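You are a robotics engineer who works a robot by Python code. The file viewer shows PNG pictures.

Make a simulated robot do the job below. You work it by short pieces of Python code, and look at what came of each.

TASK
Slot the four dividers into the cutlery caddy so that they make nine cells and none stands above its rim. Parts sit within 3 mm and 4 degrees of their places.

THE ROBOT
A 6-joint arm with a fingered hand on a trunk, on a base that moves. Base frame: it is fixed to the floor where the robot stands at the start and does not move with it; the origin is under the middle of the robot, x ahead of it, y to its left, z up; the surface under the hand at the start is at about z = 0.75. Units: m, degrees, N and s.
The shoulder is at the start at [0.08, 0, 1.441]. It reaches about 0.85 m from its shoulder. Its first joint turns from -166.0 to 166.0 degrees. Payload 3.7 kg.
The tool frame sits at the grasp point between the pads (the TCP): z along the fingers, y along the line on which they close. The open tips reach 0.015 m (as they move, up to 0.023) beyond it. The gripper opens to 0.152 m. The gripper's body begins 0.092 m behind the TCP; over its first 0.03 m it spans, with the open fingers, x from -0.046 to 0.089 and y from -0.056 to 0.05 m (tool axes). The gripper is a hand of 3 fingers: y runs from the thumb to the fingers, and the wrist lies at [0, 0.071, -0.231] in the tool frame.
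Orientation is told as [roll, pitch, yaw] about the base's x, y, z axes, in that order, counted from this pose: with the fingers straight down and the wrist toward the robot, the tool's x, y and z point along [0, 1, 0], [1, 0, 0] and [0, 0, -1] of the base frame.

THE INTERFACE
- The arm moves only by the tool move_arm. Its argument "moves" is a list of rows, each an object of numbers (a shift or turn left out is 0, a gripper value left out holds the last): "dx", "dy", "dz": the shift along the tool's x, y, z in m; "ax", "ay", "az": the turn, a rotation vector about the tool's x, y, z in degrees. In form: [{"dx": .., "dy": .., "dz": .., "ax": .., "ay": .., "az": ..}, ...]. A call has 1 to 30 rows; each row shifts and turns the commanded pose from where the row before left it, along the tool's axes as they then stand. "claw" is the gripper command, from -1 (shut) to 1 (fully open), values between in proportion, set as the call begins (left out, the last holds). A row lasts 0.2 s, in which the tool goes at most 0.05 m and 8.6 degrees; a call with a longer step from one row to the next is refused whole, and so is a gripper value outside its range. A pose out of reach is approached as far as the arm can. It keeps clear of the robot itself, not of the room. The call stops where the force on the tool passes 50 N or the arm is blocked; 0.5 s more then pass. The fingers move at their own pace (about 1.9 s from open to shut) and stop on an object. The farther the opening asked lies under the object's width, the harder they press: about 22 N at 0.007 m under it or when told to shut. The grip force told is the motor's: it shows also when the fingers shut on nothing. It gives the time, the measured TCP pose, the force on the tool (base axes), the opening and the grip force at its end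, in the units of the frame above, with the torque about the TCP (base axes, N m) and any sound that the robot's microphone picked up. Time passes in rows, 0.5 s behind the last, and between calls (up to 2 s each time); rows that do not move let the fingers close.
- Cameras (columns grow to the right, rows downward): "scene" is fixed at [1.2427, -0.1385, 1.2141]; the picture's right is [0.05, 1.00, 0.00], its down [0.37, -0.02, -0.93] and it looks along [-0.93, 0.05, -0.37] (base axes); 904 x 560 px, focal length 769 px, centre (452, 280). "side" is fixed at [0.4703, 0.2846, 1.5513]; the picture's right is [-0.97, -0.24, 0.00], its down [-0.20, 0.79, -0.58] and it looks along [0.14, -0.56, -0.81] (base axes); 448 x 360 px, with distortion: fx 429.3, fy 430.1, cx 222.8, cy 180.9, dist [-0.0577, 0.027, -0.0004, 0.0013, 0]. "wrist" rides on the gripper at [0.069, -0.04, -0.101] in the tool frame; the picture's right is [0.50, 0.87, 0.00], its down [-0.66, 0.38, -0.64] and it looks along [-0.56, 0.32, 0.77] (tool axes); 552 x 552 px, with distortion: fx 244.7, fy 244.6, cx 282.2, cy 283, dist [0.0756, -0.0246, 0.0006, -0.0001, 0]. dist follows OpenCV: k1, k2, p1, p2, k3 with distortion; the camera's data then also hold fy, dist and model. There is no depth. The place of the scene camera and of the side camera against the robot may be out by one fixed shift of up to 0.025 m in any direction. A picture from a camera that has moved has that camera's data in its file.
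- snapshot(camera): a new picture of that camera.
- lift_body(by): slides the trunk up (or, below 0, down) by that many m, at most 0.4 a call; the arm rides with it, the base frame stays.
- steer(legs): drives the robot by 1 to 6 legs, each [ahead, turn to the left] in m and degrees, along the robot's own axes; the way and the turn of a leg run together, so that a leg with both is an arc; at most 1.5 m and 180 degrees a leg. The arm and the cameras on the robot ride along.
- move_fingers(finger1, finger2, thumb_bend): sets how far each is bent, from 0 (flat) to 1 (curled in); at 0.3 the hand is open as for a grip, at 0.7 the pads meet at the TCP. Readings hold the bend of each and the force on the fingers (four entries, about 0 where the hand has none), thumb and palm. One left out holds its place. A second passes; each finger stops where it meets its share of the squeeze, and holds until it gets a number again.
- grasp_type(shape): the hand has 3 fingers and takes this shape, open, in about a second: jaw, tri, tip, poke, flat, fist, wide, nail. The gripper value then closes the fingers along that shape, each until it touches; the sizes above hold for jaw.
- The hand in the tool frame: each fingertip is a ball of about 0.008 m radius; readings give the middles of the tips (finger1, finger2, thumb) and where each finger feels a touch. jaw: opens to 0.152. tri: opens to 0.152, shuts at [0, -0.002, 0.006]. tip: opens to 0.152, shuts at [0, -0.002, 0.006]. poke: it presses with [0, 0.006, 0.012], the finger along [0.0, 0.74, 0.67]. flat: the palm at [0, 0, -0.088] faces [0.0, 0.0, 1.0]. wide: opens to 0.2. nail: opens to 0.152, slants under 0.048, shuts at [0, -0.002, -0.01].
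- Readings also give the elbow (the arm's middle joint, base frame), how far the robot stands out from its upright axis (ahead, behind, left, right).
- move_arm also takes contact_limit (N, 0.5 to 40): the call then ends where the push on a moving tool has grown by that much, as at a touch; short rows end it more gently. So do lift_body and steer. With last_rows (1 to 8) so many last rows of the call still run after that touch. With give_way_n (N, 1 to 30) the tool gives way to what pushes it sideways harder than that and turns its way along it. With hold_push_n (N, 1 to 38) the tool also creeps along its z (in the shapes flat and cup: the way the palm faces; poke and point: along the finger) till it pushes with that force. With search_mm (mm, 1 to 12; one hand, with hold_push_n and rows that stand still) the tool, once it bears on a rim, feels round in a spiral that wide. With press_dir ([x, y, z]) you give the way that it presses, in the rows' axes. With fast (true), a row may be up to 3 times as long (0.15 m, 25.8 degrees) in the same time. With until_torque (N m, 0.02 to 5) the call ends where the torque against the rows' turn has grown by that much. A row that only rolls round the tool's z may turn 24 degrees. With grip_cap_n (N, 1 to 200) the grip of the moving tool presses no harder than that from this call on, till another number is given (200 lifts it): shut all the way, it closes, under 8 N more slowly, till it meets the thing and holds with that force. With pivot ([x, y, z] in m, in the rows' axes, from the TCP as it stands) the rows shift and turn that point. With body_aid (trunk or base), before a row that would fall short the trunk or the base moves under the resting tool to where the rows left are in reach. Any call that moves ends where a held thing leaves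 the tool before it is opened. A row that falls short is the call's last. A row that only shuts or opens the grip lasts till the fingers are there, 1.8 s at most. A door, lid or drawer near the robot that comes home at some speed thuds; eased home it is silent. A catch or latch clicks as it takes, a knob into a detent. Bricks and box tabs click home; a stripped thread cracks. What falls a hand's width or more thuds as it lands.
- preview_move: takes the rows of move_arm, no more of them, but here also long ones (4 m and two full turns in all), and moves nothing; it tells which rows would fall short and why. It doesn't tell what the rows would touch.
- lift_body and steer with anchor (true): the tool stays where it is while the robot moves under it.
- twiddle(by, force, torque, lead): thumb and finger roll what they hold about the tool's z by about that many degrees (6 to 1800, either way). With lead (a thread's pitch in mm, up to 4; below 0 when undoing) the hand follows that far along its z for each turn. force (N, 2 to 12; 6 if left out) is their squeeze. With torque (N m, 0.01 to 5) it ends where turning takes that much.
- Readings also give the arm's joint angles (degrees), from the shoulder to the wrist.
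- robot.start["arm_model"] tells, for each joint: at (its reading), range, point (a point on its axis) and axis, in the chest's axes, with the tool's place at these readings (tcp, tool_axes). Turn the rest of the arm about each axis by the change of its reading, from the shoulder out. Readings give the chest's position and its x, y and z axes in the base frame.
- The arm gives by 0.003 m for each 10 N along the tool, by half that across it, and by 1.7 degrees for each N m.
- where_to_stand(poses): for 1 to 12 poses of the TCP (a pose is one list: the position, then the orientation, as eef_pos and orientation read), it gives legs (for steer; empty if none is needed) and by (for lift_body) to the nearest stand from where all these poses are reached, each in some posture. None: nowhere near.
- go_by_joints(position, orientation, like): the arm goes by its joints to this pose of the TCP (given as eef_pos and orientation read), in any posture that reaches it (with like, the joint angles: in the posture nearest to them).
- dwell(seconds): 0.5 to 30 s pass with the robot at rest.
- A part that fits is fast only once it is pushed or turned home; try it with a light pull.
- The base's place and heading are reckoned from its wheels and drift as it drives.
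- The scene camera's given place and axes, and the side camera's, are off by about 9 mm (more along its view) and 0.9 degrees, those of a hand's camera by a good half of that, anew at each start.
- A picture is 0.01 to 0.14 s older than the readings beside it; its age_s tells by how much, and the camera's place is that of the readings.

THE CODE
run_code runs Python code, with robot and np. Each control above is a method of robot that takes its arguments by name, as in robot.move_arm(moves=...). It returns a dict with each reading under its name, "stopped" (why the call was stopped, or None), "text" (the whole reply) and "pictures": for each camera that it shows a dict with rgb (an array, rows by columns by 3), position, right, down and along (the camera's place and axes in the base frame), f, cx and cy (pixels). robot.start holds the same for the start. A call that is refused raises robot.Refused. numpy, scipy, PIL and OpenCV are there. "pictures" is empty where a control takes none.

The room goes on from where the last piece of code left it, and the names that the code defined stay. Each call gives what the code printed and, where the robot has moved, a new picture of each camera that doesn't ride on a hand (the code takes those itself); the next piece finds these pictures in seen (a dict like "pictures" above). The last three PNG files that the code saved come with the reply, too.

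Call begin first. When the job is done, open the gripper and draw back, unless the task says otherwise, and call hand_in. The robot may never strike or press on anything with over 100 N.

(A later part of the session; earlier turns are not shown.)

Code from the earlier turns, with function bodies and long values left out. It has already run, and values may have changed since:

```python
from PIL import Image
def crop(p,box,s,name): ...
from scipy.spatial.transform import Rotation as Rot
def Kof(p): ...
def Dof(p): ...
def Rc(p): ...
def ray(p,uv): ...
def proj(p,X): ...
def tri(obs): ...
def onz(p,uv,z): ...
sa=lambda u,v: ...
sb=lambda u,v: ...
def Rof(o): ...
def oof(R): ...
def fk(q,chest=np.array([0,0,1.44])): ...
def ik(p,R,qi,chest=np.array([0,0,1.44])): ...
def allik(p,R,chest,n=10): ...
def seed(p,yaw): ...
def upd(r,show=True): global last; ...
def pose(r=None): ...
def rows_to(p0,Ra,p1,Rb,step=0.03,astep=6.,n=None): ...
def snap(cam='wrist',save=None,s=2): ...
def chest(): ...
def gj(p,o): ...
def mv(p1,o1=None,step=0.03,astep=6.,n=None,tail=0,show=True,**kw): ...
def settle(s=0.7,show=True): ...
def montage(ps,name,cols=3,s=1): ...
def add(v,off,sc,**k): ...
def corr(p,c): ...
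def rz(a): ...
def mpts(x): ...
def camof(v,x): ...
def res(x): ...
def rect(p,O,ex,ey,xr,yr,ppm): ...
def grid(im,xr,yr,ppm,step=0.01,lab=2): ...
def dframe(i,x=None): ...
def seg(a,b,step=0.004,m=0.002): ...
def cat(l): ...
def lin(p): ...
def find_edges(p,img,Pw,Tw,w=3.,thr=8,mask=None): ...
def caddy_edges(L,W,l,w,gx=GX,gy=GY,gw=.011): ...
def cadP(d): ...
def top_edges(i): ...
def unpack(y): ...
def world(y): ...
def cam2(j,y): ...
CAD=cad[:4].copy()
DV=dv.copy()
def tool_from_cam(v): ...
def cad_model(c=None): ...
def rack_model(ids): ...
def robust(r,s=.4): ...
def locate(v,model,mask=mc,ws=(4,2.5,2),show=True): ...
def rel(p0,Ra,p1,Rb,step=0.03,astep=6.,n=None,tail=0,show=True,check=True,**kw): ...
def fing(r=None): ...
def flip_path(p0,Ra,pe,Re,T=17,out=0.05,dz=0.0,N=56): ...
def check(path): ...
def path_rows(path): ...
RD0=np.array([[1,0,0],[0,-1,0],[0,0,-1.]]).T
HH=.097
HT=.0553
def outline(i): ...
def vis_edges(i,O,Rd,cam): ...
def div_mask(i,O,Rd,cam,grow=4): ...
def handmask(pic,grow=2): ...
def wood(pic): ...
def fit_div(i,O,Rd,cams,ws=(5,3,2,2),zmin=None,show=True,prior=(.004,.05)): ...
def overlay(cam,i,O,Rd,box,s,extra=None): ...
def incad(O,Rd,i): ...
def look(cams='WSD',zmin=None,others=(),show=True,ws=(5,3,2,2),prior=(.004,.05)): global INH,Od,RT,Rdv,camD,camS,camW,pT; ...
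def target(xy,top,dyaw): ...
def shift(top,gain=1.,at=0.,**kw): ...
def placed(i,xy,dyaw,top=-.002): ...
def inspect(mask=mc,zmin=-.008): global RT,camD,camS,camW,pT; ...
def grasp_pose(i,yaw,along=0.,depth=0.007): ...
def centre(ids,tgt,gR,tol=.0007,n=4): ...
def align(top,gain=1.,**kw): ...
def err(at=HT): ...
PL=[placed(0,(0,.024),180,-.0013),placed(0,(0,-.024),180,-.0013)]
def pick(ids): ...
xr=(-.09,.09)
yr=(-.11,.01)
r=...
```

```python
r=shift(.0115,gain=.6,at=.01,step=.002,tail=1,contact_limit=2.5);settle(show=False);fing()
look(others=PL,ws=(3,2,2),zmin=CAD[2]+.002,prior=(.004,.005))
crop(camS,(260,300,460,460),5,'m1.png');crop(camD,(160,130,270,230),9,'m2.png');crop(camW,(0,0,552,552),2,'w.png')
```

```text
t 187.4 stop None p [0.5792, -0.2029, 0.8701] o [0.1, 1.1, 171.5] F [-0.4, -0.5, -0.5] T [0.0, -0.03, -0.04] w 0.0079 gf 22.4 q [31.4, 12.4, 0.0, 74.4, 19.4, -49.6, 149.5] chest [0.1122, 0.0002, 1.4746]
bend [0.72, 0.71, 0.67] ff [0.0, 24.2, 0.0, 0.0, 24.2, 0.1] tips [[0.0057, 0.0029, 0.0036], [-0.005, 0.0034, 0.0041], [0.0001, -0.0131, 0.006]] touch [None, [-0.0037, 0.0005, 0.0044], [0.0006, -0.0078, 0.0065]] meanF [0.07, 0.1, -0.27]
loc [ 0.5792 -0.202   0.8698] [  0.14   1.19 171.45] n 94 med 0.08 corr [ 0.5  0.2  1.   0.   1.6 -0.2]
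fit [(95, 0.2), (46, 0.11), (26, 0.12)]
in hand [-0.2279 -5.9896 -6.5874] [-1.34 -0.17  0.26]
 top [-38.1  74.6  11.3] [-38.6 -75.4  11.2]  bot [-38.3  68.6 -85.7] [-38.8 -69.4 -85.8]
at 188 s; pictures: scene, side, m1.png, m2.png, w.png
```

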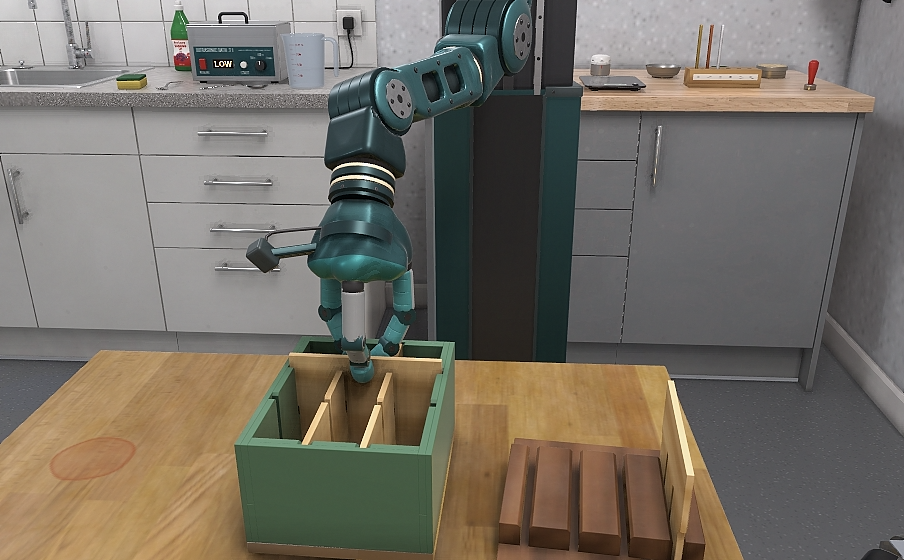

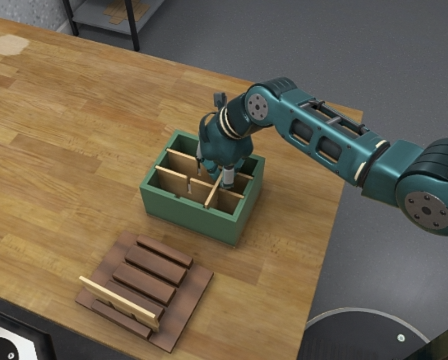

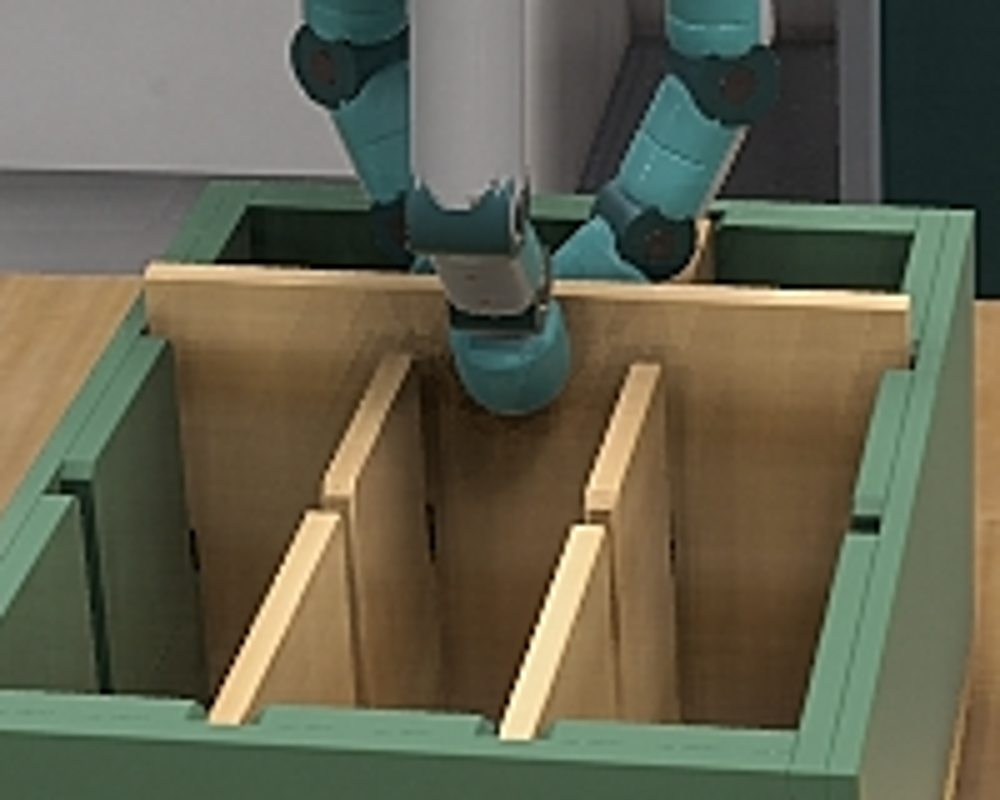

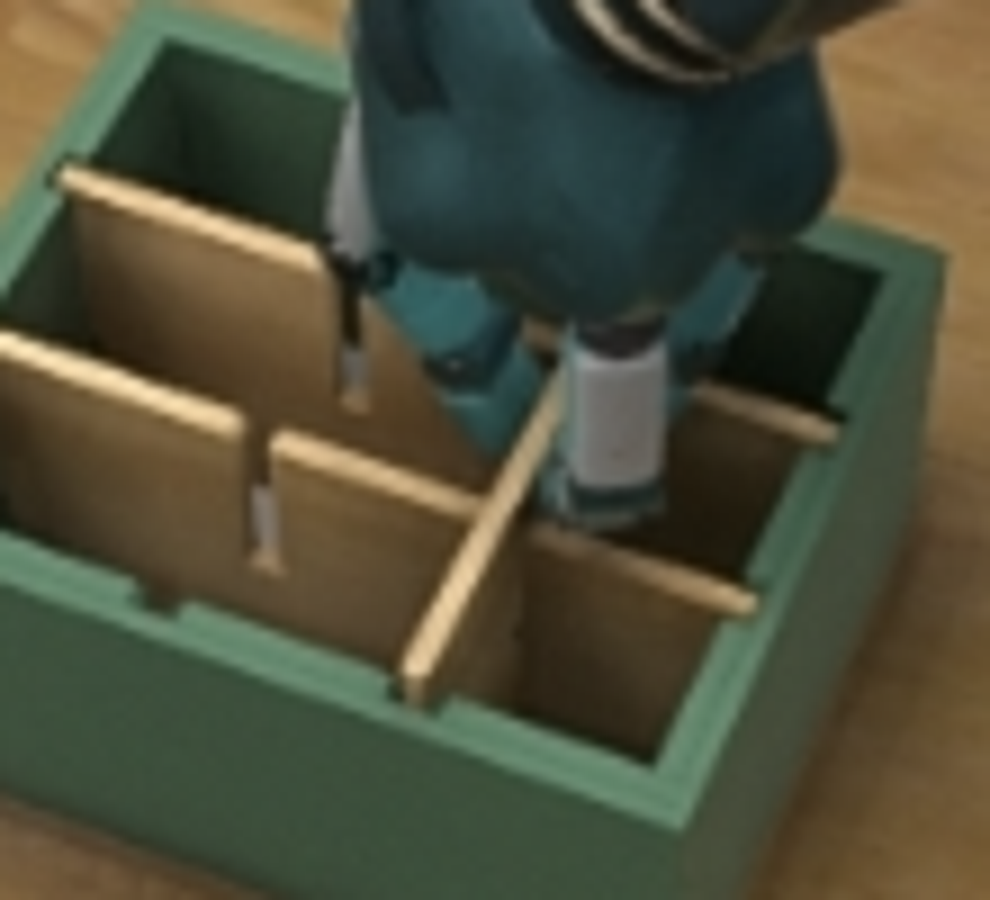

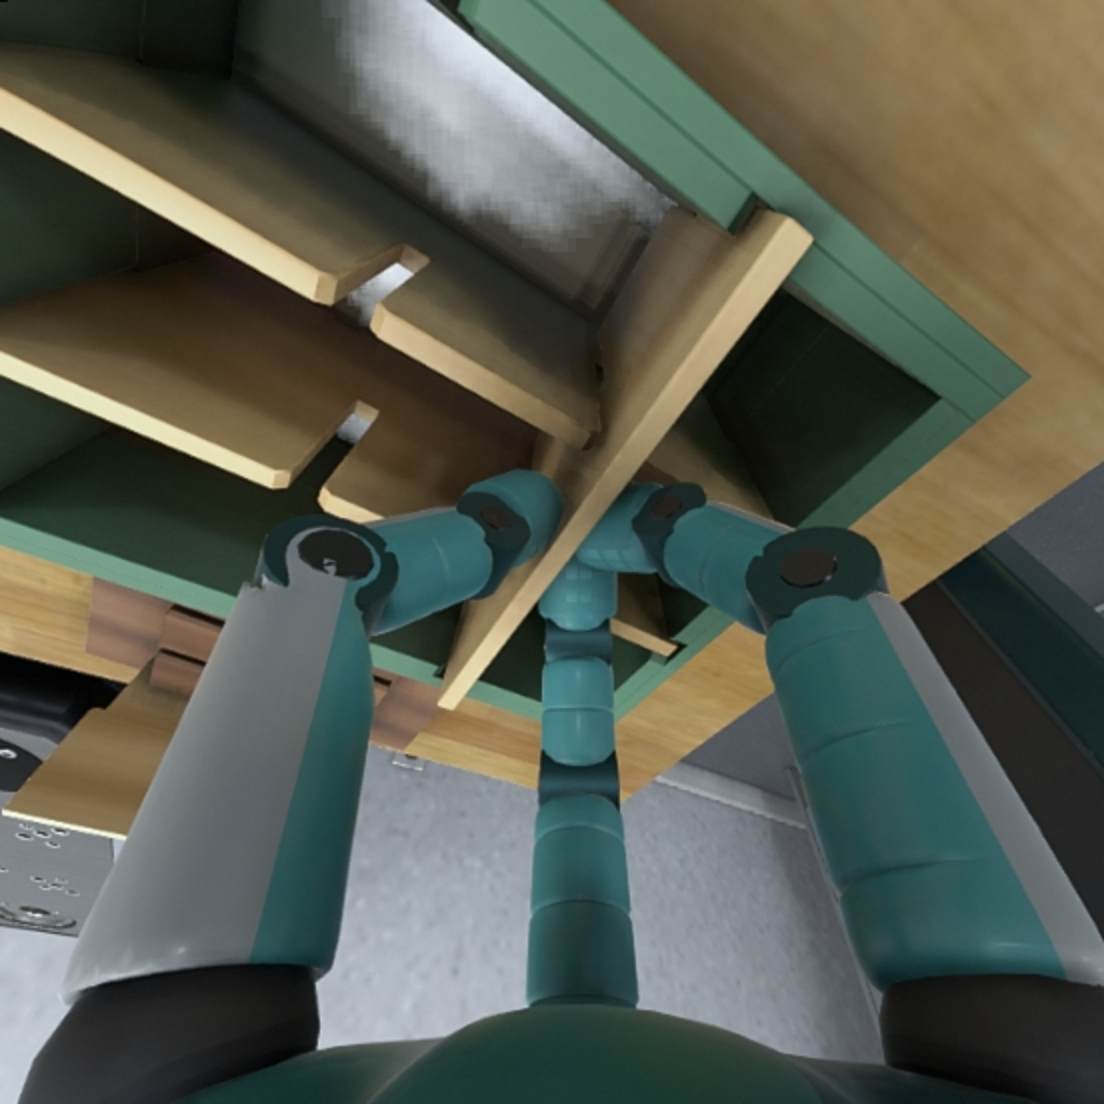

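```python
r=upd(robot.move_fingers(thumb_bend=0.63));print(r['text']);settle(show=False);fing()
v=snap(save='w.png');sc=snap('scene');crop(sc,(260,300,460,460),5,'m1.png')
```

```text
t 189.2 stop None p [0.5791, -0.203, 0.8705] o [0.1, 1.2, 171.5] F [0.0, -0.1, 0.5] T [-0.01, -0.02, 0.0] w 0.0117 gf 0.1 q [31.4, 12.4, 0.0, 74.5, 19.4, -49.7, 149.5] chest [0.1121, 0.0002, 1.4746]
time_s: 189.2
eef_pos: [0.5791, -0.203, 0.8705]
orientation: [0.1, 1.2, 171.5]
contact_force: [0.0, -0.1, 0.5]
mean force: [0.08, 0.02, -0.34]
wrist_torque: [-0.01, -0.02, 0.0]
gripper_width: 0.0117
grasp_force: 0.1
shape: fingers
bend: [0.71, 0.7, 0.63]
finger forces: [0.1, 0.0, 0.0, 0.1, 0.0, 0.1]
fingertips: [[0.0074, 0.0039, 0.0044], [-0.0066, 0.0043, 0.0063], [-0.0005, -0.0216, 0.0057]]
joint angles: [31.4, 12.4, 0.0, 74.5, 19.4, -49.7, 149.5]
elbow: [0.2853, -0.0556, 1.1448]
trunk travel left (down, up): [-0.834, 0.006]
robot x, y, heading: [0.1105, -0.0021, 0.1]
stands out: [0.535, 0.268, 0.304, 0.304]
chest position: [0.1121, 0.0002, 1.4746]
chest axes: [[1.0, 0.0011, 0.0], [-0.0011, 1.0, 0.0001], [0.0, -0.0001, 1.0]]
bend [0.71, 0.7, 0.63] ff [0.0, 0.1, 0.0, 0.1, 0.0, 0.1] tips [[0.0074, 0.0039, 0.0044], [-0.0066, 0.0043, 0.0063], [-0.0005, -0.0216, 0.0057]] touch None meanF [-0.38, 0.19, 0.56]
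at 190 s; pictures: scene, side, w.png, m1.png
```

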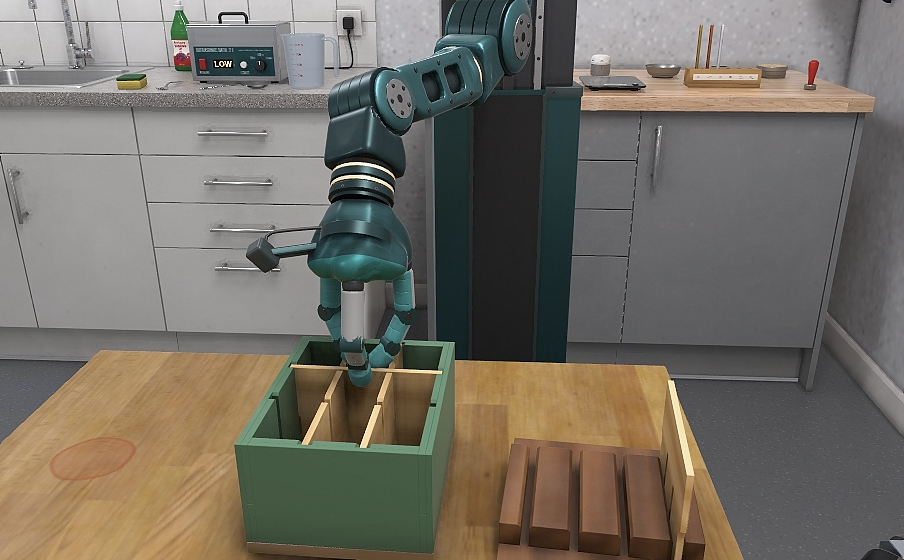

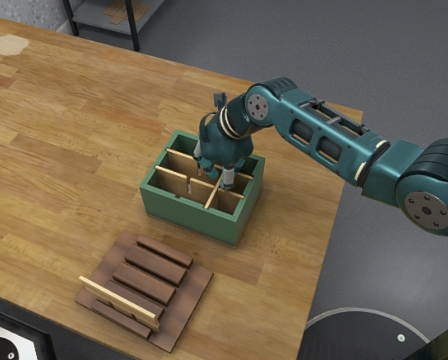

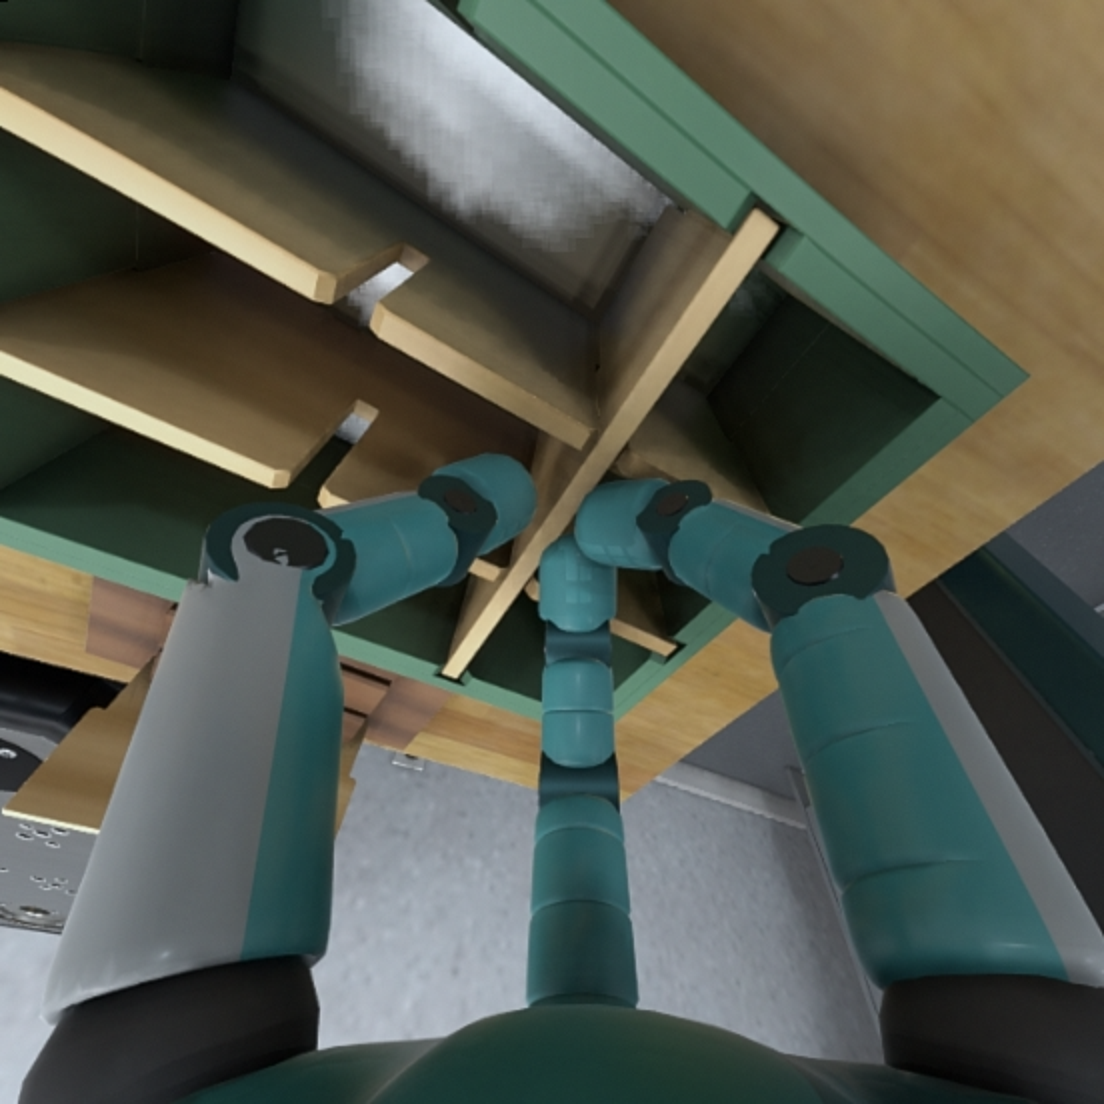

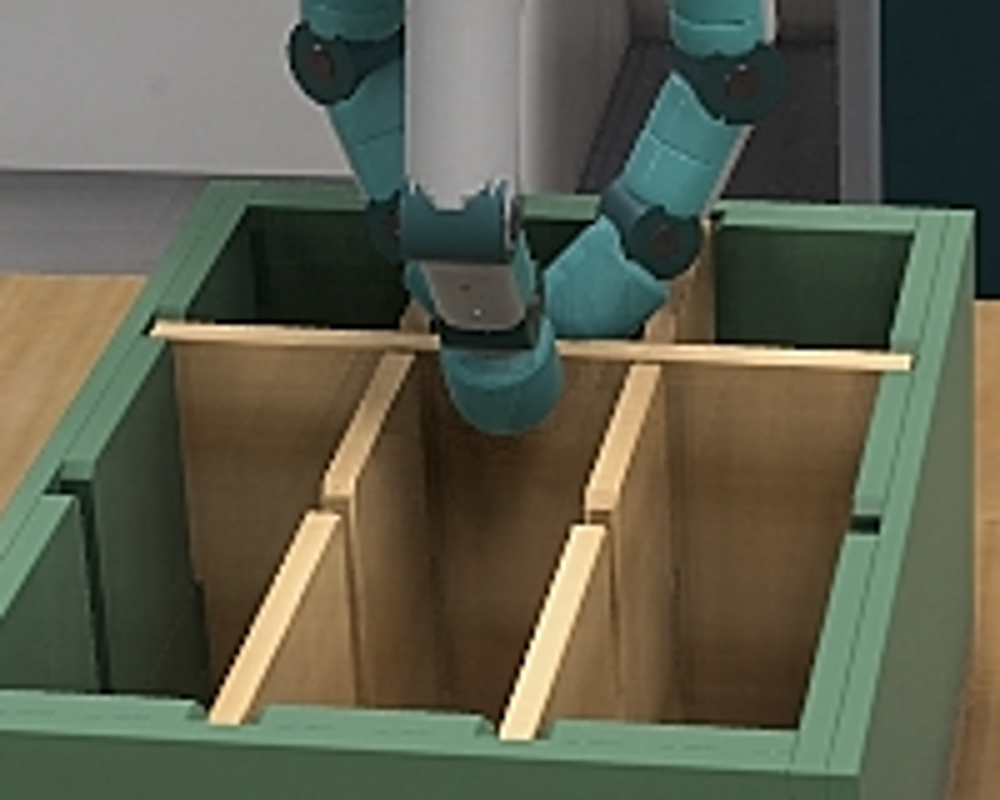

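```python
p,R=pose();mv(p+[-.001,0,.03],step=.005,contact_limit=4)
mv([.60,-.2,.96],[0,0,171.4],step=.02,claw=-0.69,tail=3);settle(show=False);fing();print(last['shape'])
PL.append(placed(1,(-.038,0),-90,-.0013))
inspect()
gp,gR=grasp_pose(3,DV[3,3]-90,along=0.,depth=.0045);print(gp)
mv(gp+[0,0,.11],oof(gR),step=.025,astep=5)
upd(robot.lift_body(by=-0.08,contact_limit=3));settle(show=False)
p,R,v=centre([3],gp+[0,0,.03],gR);crop(v,(0,0,552,552),2,'w.png')
```

```text
t 191.6 stop None p [0.5773, -0.2023, 0.8988] o [0.2, 0.8, 171.5] F [0.8, 0.1, -0.3] T [0.02, 0.02, 0.02] w 0.0116 gf 0.2 q [31.2, 11.7, 0.0, 82.2, 17.4, -56.5, 152.5] chest [0.1121, 0.0003, 1.4746]
t 193.1 stop None p [0.6006, -0.1995, 0.9618] o [-0.2, 0.2, 171.5] F [-0.4, 0.6, 0.2] T [0.0, -0.02, 0.02] w 0.0251 gf 0.0 q [29.2, 15.8, 0.0, 89.7, 14.4, -67.8, 158.6] chest [0.112, 0.0002, 1.4746]
bend [0.64, 0.64, 0.64] ff [0.0, 0.0, 0.1, 0.1, 0.1, 0.0] tips [[0.0174, 0.0104, 0.0059], [-0.0169, 0.0098, 0.0062], [0.0005, -0.02, 0.006]] touch None meanF [0.21, -0.19, -0.02]
jaw
loc [ 0.6009 -0.1986  0.9608] [ -0.14   0.31 171.5 ] n 134 med 0.12 corr [-0.5  0.9 -0.7 -0.7 -1.3  0.3]
fit [(81, 0.07), (120, 0.1), (64, 0.12)]
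 top [94.8 24.2 -1.1] [-95.2  24.2  -1.4]  bot [ 88.9  24.2 -98.1] [-89.1  24.2 -98.4]
fit [(121, 0.19), (119, 0.08), (60, 0.15)]
 top [ 94.8 -24.2  -1. ] [-95.2 -24.2  -1.3]  bot [ 89.  -24.2 -98. ] [-89.  -24.3 -98.3]
fit [(69, 0.1), (55, 0.15), (58, 0.06)]
 top [-37.7  75.2  -1. ] [-37.7 -74.8  -1.1]  bot [-37.7  69.3 -98. ] [-37.7 -68.7 -98.1]
[0.6947 0.0661 0.8574]
t 197.9 stop None p [0.6944, 0.0664, 0.9665] o [-0.2, -0.1, -102.2] F [0.6, 0.2, -0.7] T [-0.01, -0.01, 0.0] w 0.0251 gf 0.0 q [0.3, 35.3, 0.0, 58.3, 39.0, -85.2, 101.6] chest [0.1124, 0.0007, 1.4746]
t 203.3 stop None p [0.6943, 0.0654, 0.8871] o [-0.2, -0.1, -102.3] F [-0.8, 0.3, 0.3] T [-0.02, 0.03, 0.0] w 0.0251 gf 0.1 q [0.4, 35.4, 0.0, 57.9, 39.0, -85.0, 101.3] chest [0.1103, -0.0007, 1.3957]
loc [0.6955 0.0657 0.8874] [   0.01   -0.12 -102.21] n 40 med 0.12 corr [ 0.1 -0.5  0.1  0.3 -0.1 -0.9]
err tool [ 0.8  0.2 -0. ] [-0.12  0.01 -0.11]
at 204 s; pictures: scene, side, w.png
```

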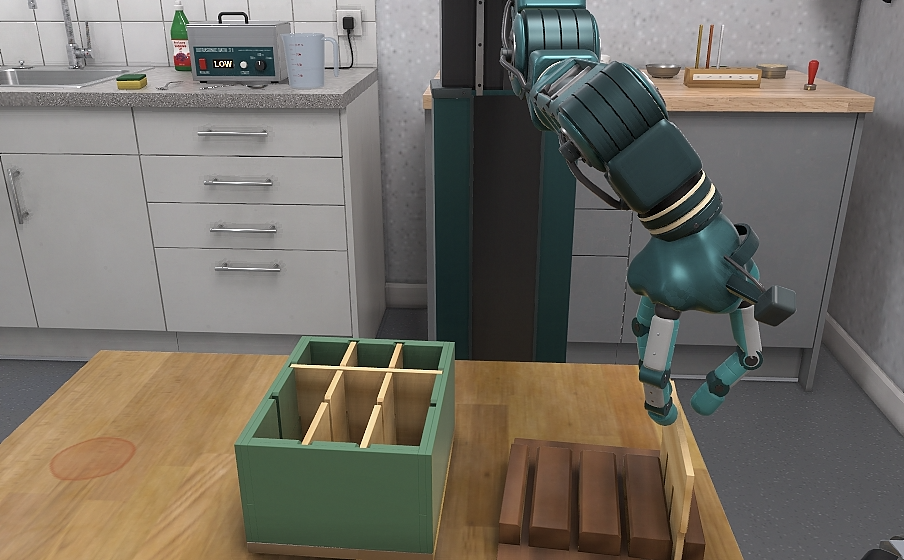

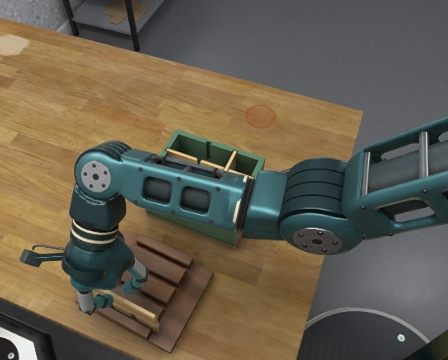

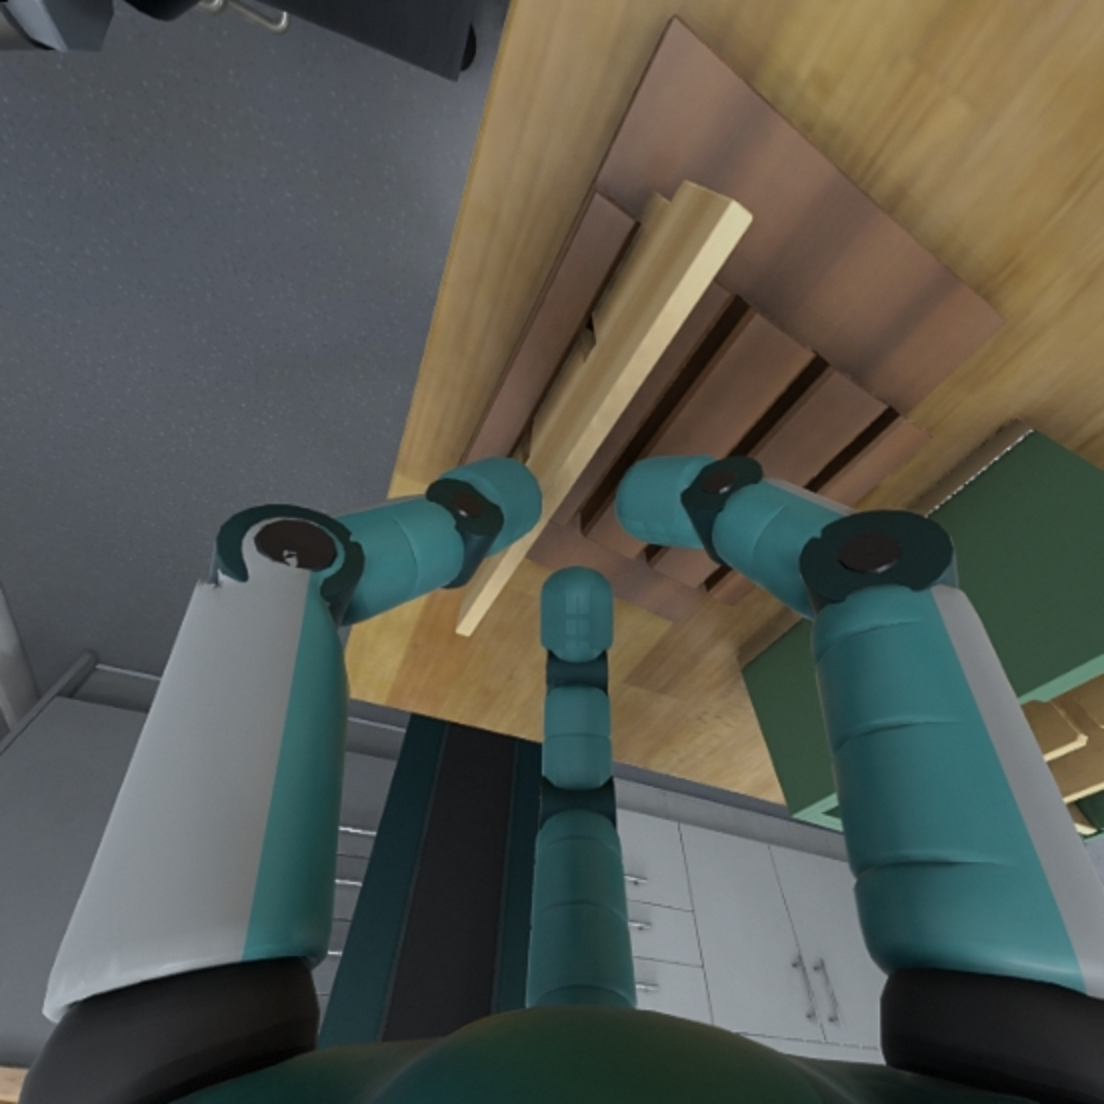

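```python
pick([3]);assert last['stopped'] is None and last['gripper_width']>.005
upd(robot.lift_body(by=0.075));p,R=pose();mv(p+[0,0,.025],step=.01);fing()
assert last['gripper_width']>.005
cur=1;INH=(np.array([-.0004,-.006,-.0063]),Rot.from_rotvec([-1.1,0,.3],degrees=True).as_matrix()@RD0);SLOT=((.022,0),-90)
pT,RT=pose();align(HH+.030,step=.015,astep=3.5);settle();fing()
look(others=PL)
Image.fromarray(overlay(camW,cur,Od,Rdv,(130,0,480,400),3)).save('w.png')
Image.fromarray(overlay(camS,cur,Od,Rdv,(220,200,480,470),4)).save('m1.png')
```

```text
t 206.4 stop None p [0.6952, 0.0638, 0.8566] o [-0.2, -0.1, -102.3] F [0.1, 0.0, 0.7] T [0.01, -0.01, -0.02] w 0.0251 gf 0.1 q [0.4, 35.3, 0.0, 58.1, 39.0, -85.1, 101.4] chest [0.1106, 0.0, 1.3664]
loc [0.6954 0.0657 0.8572] [  -0.05   -0.12 -102.25] n 35 med 0.26 corr [-0.1  0.1 -0.3 -0.3  0.2  0.1]
[0.7611 0.1739 0.2005]
t 209.0 stop None p [0.6953, 0.0666, 0.8571] o [-0.2, 0.0, -102.3] F [-0.5, -0.7, 0.4] T [-0.01, 0.03, -0.01] w 0.0088 gf 22.1 q [0.4, 35.3, 0.0, 57.9, 39.1, -84.9, 101.3] chest [0.1106, 0.0, 1.3665]
t 209.7 stop None p [0.6953, 0.0667, 0.8571] o [-0.2, 0.0, -102.3] F [0.7, 0.3, 0.0] T [0.04, -0.01, 0.03] w 0.0087 gf 22.2 q [0.4, 35.4, 0.0, 57.9, 39.1, -84.9, 101.3] chest [0.1106, 0.0, 1.3665]
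bend [0.71, 0.72, 0.67] ff [19.9, 17.2, 0.0, 0.0, 25.0, 0.0] tips [[0.0066, 0.0029, 0.0046], [-0.0061, 0.0049, 0.0017], [0.0001, -0.013, 0.0058]] touch [[0.0037, 0.0004, 0.0047], [-0.0037, -0.0002, 0.004], [0.0007, -0.0083, 0.006]] meanF [0.09, 0.29, 0.12]
t 212.4 stop None p [0.695, 0.0666, 0.8918] o [-0.1, -0.1, -102.3] F [1.0, 0.4, -0.6] T [-0.01, 0.02, 0.03] w 0.0087 gf 21.7 q [0.3, 35.2, 0.0, 59.2, 38.9, -85.8, 102.1] chest [0.1101, -0.0004, 1.3958]
bend [0.71, 0.72, 0.67] ff [20.9, 20.0, 0.0, 0.0, 25.9, 0.0] tips [[0.0066, 0.0029, 0.0046], [-0.0059, 0.0027, 0.0034], [0.0001, -0.013, 0.0058]] touch [[0.0044, -0.0001, 0.0047], [-0.0042, 0.0001, 0.0058], [0.0001, -0.0075, 0.0055]] meanF None
t 213.8 stop None p [0.6945, 0.0669, 0.9665] o [-0.1, -0.1, -102.3] F [0.1, 0.3, -0.3] T [-0.01, -0.01, -0.01] w 0.0087 gf 22.4 q [0.3, 35.2, 0.0, 58.4, 39.0, -85.2, 101.5] chest [0.1116, -0.0002, 1.4736]
t 214.8 stop None p [0.6943, 0.0665, 0.9918] o [-0.1, 0.0, -102.3] F [0.2, -0.3, 0.0] T [0.02, 0.01, 0.02] w 0.0087 gf 22.0 q [0.3, 35.1, 0.0, 64.0, 38.8, -89.4, 105.0] chest [0.1116, -0.0002, 1.4736]
bend [0.71, 0.72, 0.67] ff [21.2, 20.3, 0.0, 0.0, 25.9, 0.0] tips [[0.0066, 0.0029, 0.0046], [-0.0059, 0.0027, 0.0034], [0.0001, -0.013, 0.0058]] touch [[0.0025, 0.0004, 0.0044], [-0.0038, 0.0001, 0.0048], [-0.0001, -0.0072, 0.0062]] meanF None
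t 220.3 stop None p [0.6404, -0.212, 0.9858] o [0.1, 1.3, 171.9] F [0.8, 0.1, -0.6] T [0.01, -0.03, -0.06] w 0.0087 gf 22.0 q [28.3, 22.6, 0.0, 84.2, 14.1, -67.9, 159.2] chest [0.1114, -0.0005, 1.4736]
t 221.0 stop None p [0.6406, -0.2116, 0.9858] o [0.1, 1.3, 172.0] F [-0.4, -0.5, -1.3] T [0.01, -0.01, 0.02] w 0.0087 gf 22.0 q [28.2, 22.5, 0.0, 84.3, 14.1, -67.9, 159.1] chest [0.1116, -0.0004, 1.4736]
bend [0.71, 0.72, 0.67] ff [21.5, 0.0, 0.1, 0.0, 25.8, 0.0] tips [[0.0066, 0.0029, 0.0046], [-0.0059, 0.0027, 0.0034], [0.0001, -0.013, 0.0058]] touch [[0.0027, 0.0002, 0.005], None, [0.0002, -0.0083, 0.0061]] meanF [-0.16, -0.03, -0.36]
loc [ 0.6402 -0.2108  0.9863] [  0.15   1.32 172.03] n 139 med 0.18 corr [ 0.4 -0.2  0.7  0.2  0.1 -0.4]
fit [(147, 0.21), (131, 0.21), (99, 0.14)]
in hand [-1.3608 -5.7105 -5.4123] [-0.97  0.79 -0.06]
 top [ 22.1  76.2 125.4] [ 24.  -73.8 127.9]  bot [22.8 68.6 28.5] [ 24.5 -69.4  30.8]
at 221 s; pictures: scene, side, w.png, m1.png
```

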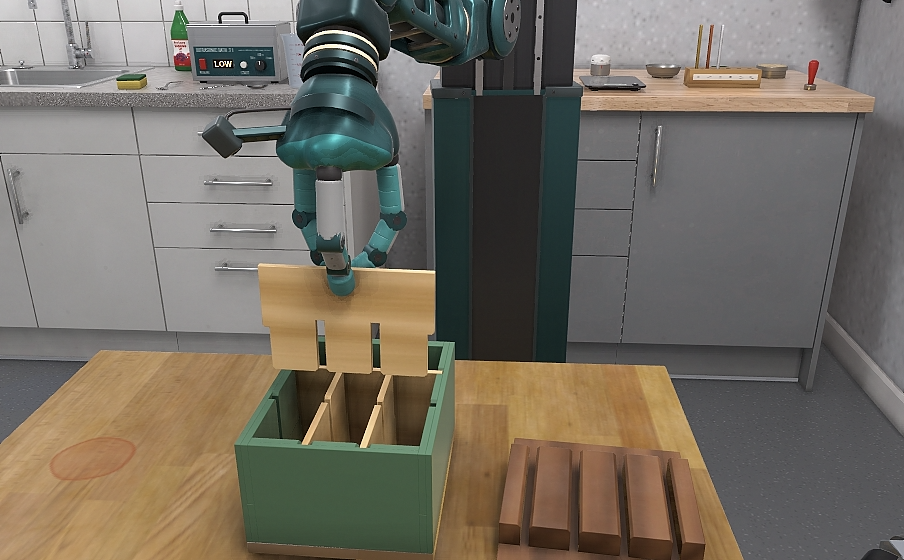

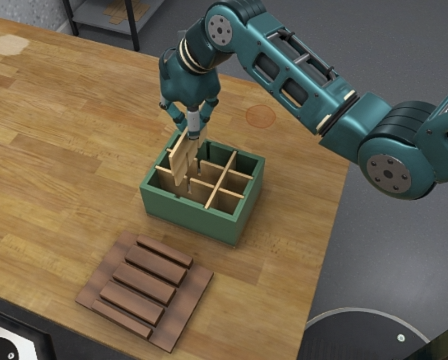

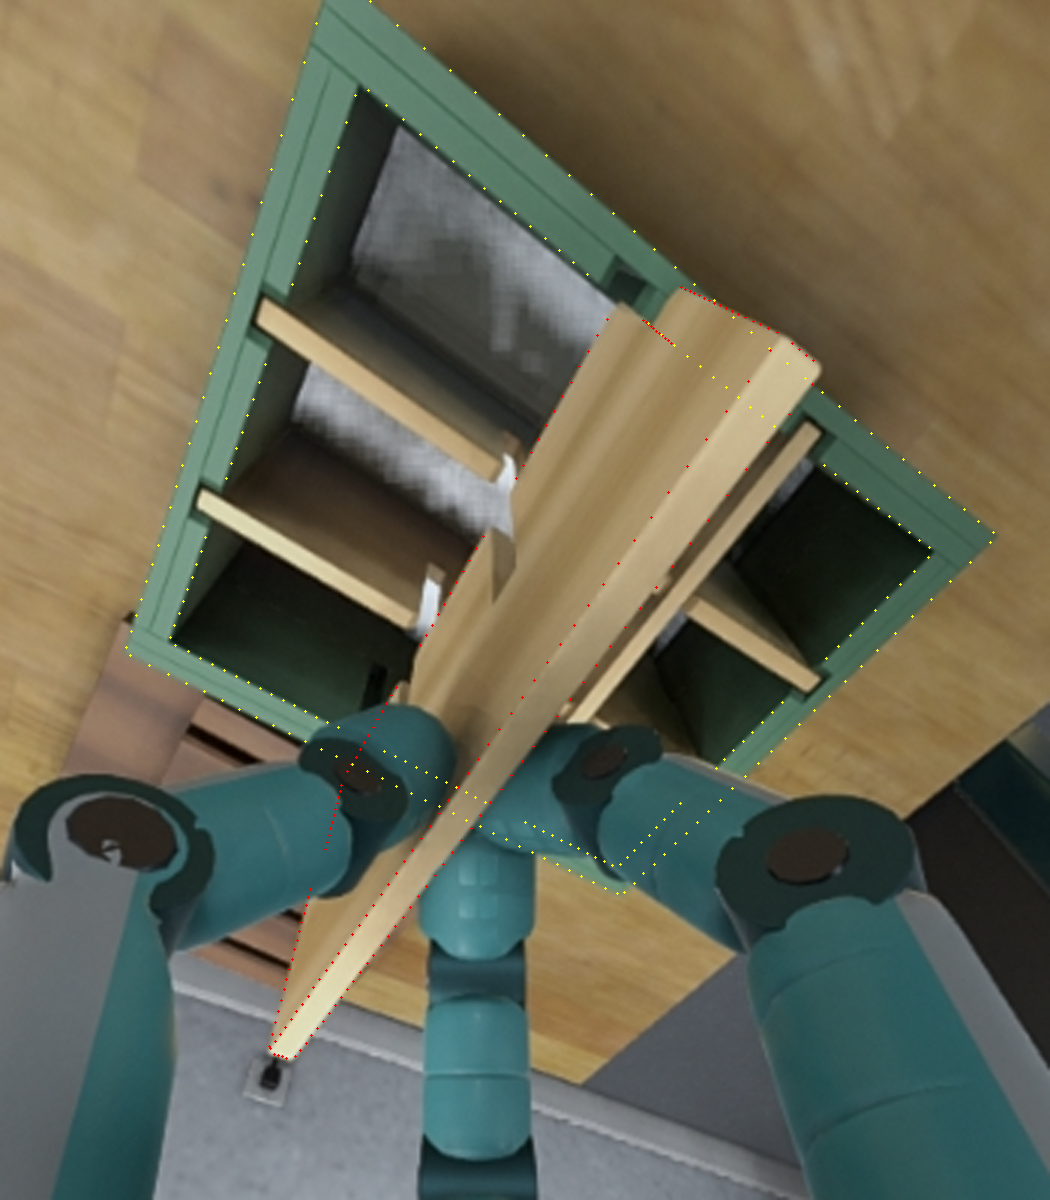

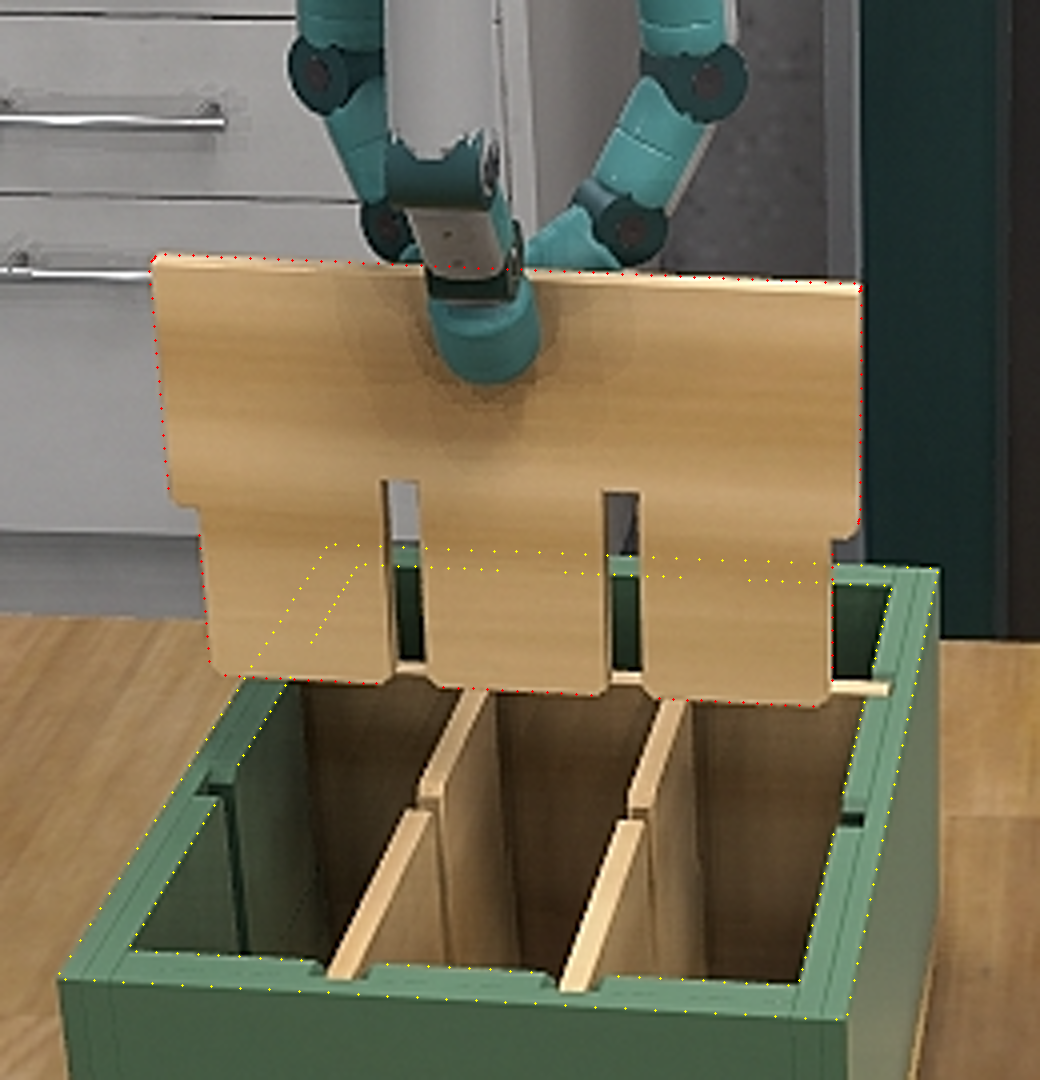

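```python
align(HH+.009,gain=.9,step=.005,tail=1,contact_limit=3);settle(show=False)
look(others=PL,ws=(3,2,2))
align(HH+.004,gain=.8,n=3,tail=1,contact_limit=3);settle(show=False)
look(others=PL,ws=(3,2,2))
```

```text
t 222.7 stop None p [0.6373, -0.2129, 0.9659] o [-1.0, 0.6, 171.0] F [-0.9, 0.1, -0.6] T [0.02, 0.0, -0.01] w 0.0087 gf 22.1 q [28.6, 22.6, 0.0, 79.9, 14.6, -64.5, 159.0] chest [0.1116, -0.0004, 1.4736]
loc [ 0.6388 -0.212   0.9659] [ -0.93   0.64 170.92] n 140 med 0.15 corr [ 0.6  0.2  0.3 -0.2 -0.5 -0.5]
fit [(144, 0.21), (133, 0.3), (104, 0.18)]
in hand [-1.3665 -5.7189 -5.4958] [-0.96  0.77 -0.06]
 top [ 22.4  74.6 106.5] [ 21.4 -75.4 106.1]  bot [21.8 68.9  9.5] [ 20.9 -69.1   9.1]
t 224.7 stop None p [0.6388, -0.2108, 0.9601] o [-0.6, 0.9, 171.3] F [-0.6, 0.5, 0.2] T [0.01, 0.01, 0.0] w 0.0087 gf 21.9 q [28.5, 22.2, 0.0, 79.3, 14.9, -63.2, 158.3] chest [0.1117, -0.0004, 1.4736]
loc [ 0.6385 -0.2114  0.9605] [ -0.62   1.03 171.31] n 138 med 0.1 corr [-0.6  0.2 -0.1 -0.  -0.9 -0.2]
fit [(154, 0.2), (127, 0.25), (99, 0.14)]
in hand [-1.3686 -5.7382 -5.4351] [-0.94  0.65 -0.14]
 top [ 21.4  75.3 100.8] [ 21.6 -74.7 100.8]  bot [21.6 69.2  3.8] [ 21.7 -68.8   3.8]
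at 225 s; pictures: scene, side
```

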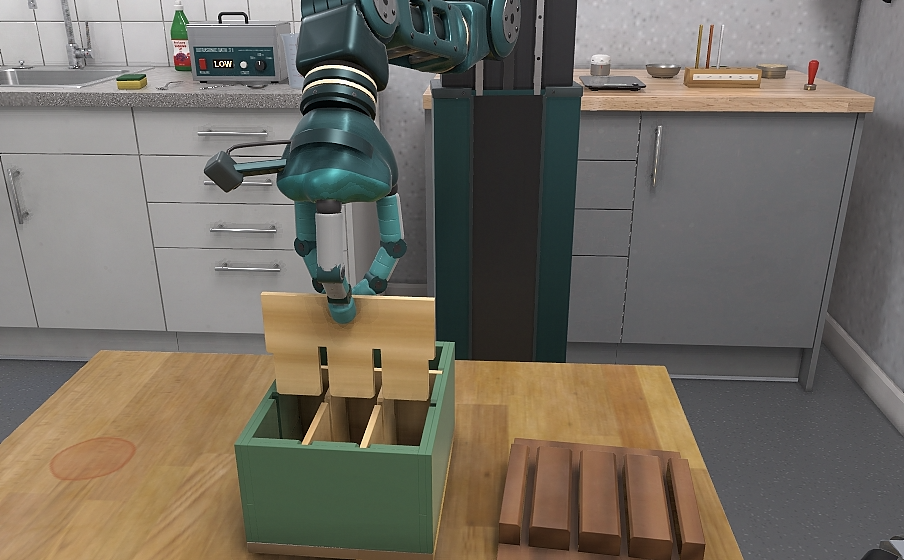

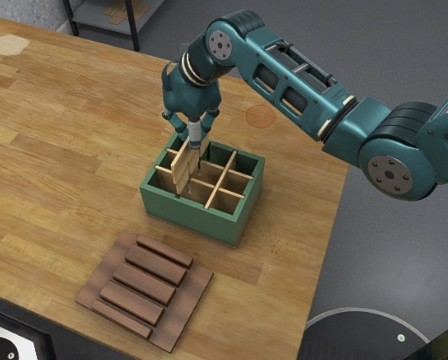

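```python
r=shift(HT+.005,gain=.8,at=HT,step=.003,tail=1,contact_limit=3);assert r['stopped'] is None;settle(show=False)
look(others=PL,ws=(3,2,2),zmin=CAD[2]+.002,prior=(.004,.005));print(err())
if np.abs(err()).max()<1.2:
    r=shift(.036,gain=.6,at=HT,step=.002,tail=1,contact_limit=4);settle(show=False);fing()
    look(others=PL,ws=(3,2,2),zmin=CAD[2]+.002,prior=(.004,.005))
    if r['stopped'] is None:
        r=shift(.0105,gain=.6,at=.01,step=.002,tail=1,contact_limit=2.5);settle(show=False);fing()
        look(others=PL,ws=(3,2,2),zmin=CAD[2]+.002,prior=(.004,.005))
crop(camS,(240,300,460,480),5,'m1.png');crop(camW,(0,0,552,552),2,'w.png')
```

```text
t 228.9 stop None p [0.6384, -0.2115, 0.9203] o [-0.6, 0.9, 171.3] F [0.1, 0.3, -1.0] T [0.0, 0.01, 0.04] w 0.0086 gf 21.4 q [28.5, 22.4, 0.0, 70.2, 16.3, -54.6, 155.5] chest [0.1116, -0.0004, 1.4736]
loc [ 0.6392 -0.2116  0.9197] [ -0.58   0.95 171.3 ] n 141 med 0.12 corr [-0.6  0.1  0.2 -0.9 -1.2 -0.5]
fit [(120, 0.2), (68, 0.28), (43, 0.12)]
in hand [-1.3358 -5.7906 -5.5959] [-1.08  0.58 -0.13]
 top [22.3 75.1 60.2] [ 22.4 -74.9  60.2]  bot [ 22.1  69.1 -36.8] [ 22.2 -68.9 -36.8]
[-0.1438  0.229 ]
t 232.9 stop None p [0.64, -0.2117, 0.8951] o [-0.6, 0.9, 171.3] F [0.2, -0.7, -0.3] T [0.01, 0.03, 0.02] w 0.0086 gf 22.0 q [28.4, 23.2, 0.0, 63.6, 17.5, -49.0, 153.6] chest [0.1115, -0.0004, 1.4736]
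bend [0.71, 0.72, 0.67] ff [23.1, 0.0, 0.0, 0.0, 26.6, 0.0] tips [[0.0051, 0.0033, 0.0045], [-0.0059, 0.0027, 0.0034], [0.0001, -0.013, 0.0058]] touch [[0.003, 0.0003, 0.0059], None, [0.0006, -0.0081, 0.0064]] meanF [-0.41, 0.07, -0.58]
loc [ 0.6398 -0.2106  0.8952] [ -0.58   0.99 171.32] n 139 med 0.12 corr [ 0.4 -0.4  0.1 -0.1  0.1 -0.7]
fit [(111, 0.2), (59, 0.2), (34, 0.09)]
in hand [-1.3437 -5.8769 -5.6431] [-1.15  0.77 -0.04]
 top [22.8 76.1 35.5] [ 22.8 -73.9  36. ]  bot [ 22.5  69.8 -61.5] [ 22.5 -68.2 -61.1]
t 236.9 stop None p [0.6384, -0.2112, 0.8715] o [-0.6, 0.9, 171.3] F [1.1, 0.7, 0.1] T [-0.02, 0.04, 0.0] w 0.0086 gf 21.9 q [28.5, 24.4, 0.0, 56.1, 19.6, -43.0, 150.5] chest [0.1116, -0.0004, 1.4736]
bend [0.71, 0.72, 0.67] ff [22.8, 0.0, 0.0, 0.1, 26.5, 0.0] tips [[0.0051, 0.0033, 0.0045], [-0.0057, 0.0027, 0.0019], [0.0001, -0.013, 0.0058]] touch [[0.0028, -0.0008, 0.0053], None, [0.0001, -0.0085, 0.0065]] meanF [-0.07, -0.07, -0.69]
loc [ 0.6387 -0.2112  0.8705] [ -0.56   1.   171.35] n 134 med 0.14 corr [-0.3 -1.1 -0.5  0.1 -0.4 -1.1]
fit [(96, 0.21), (46, 0.12), (26, 0.05)]
in hand [-1.3196 -5.9255 -5.7291] [-1.12  0.71 -0.08]
 top [21.8 75.4 11. ] [ 21.9 -74.6  11.4]  bot [ 21.6  69.1 -86. ] [ 21.7 -68.9 -85.6]
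at 238 s; pictures: scene, side, m1.png, w.png
```

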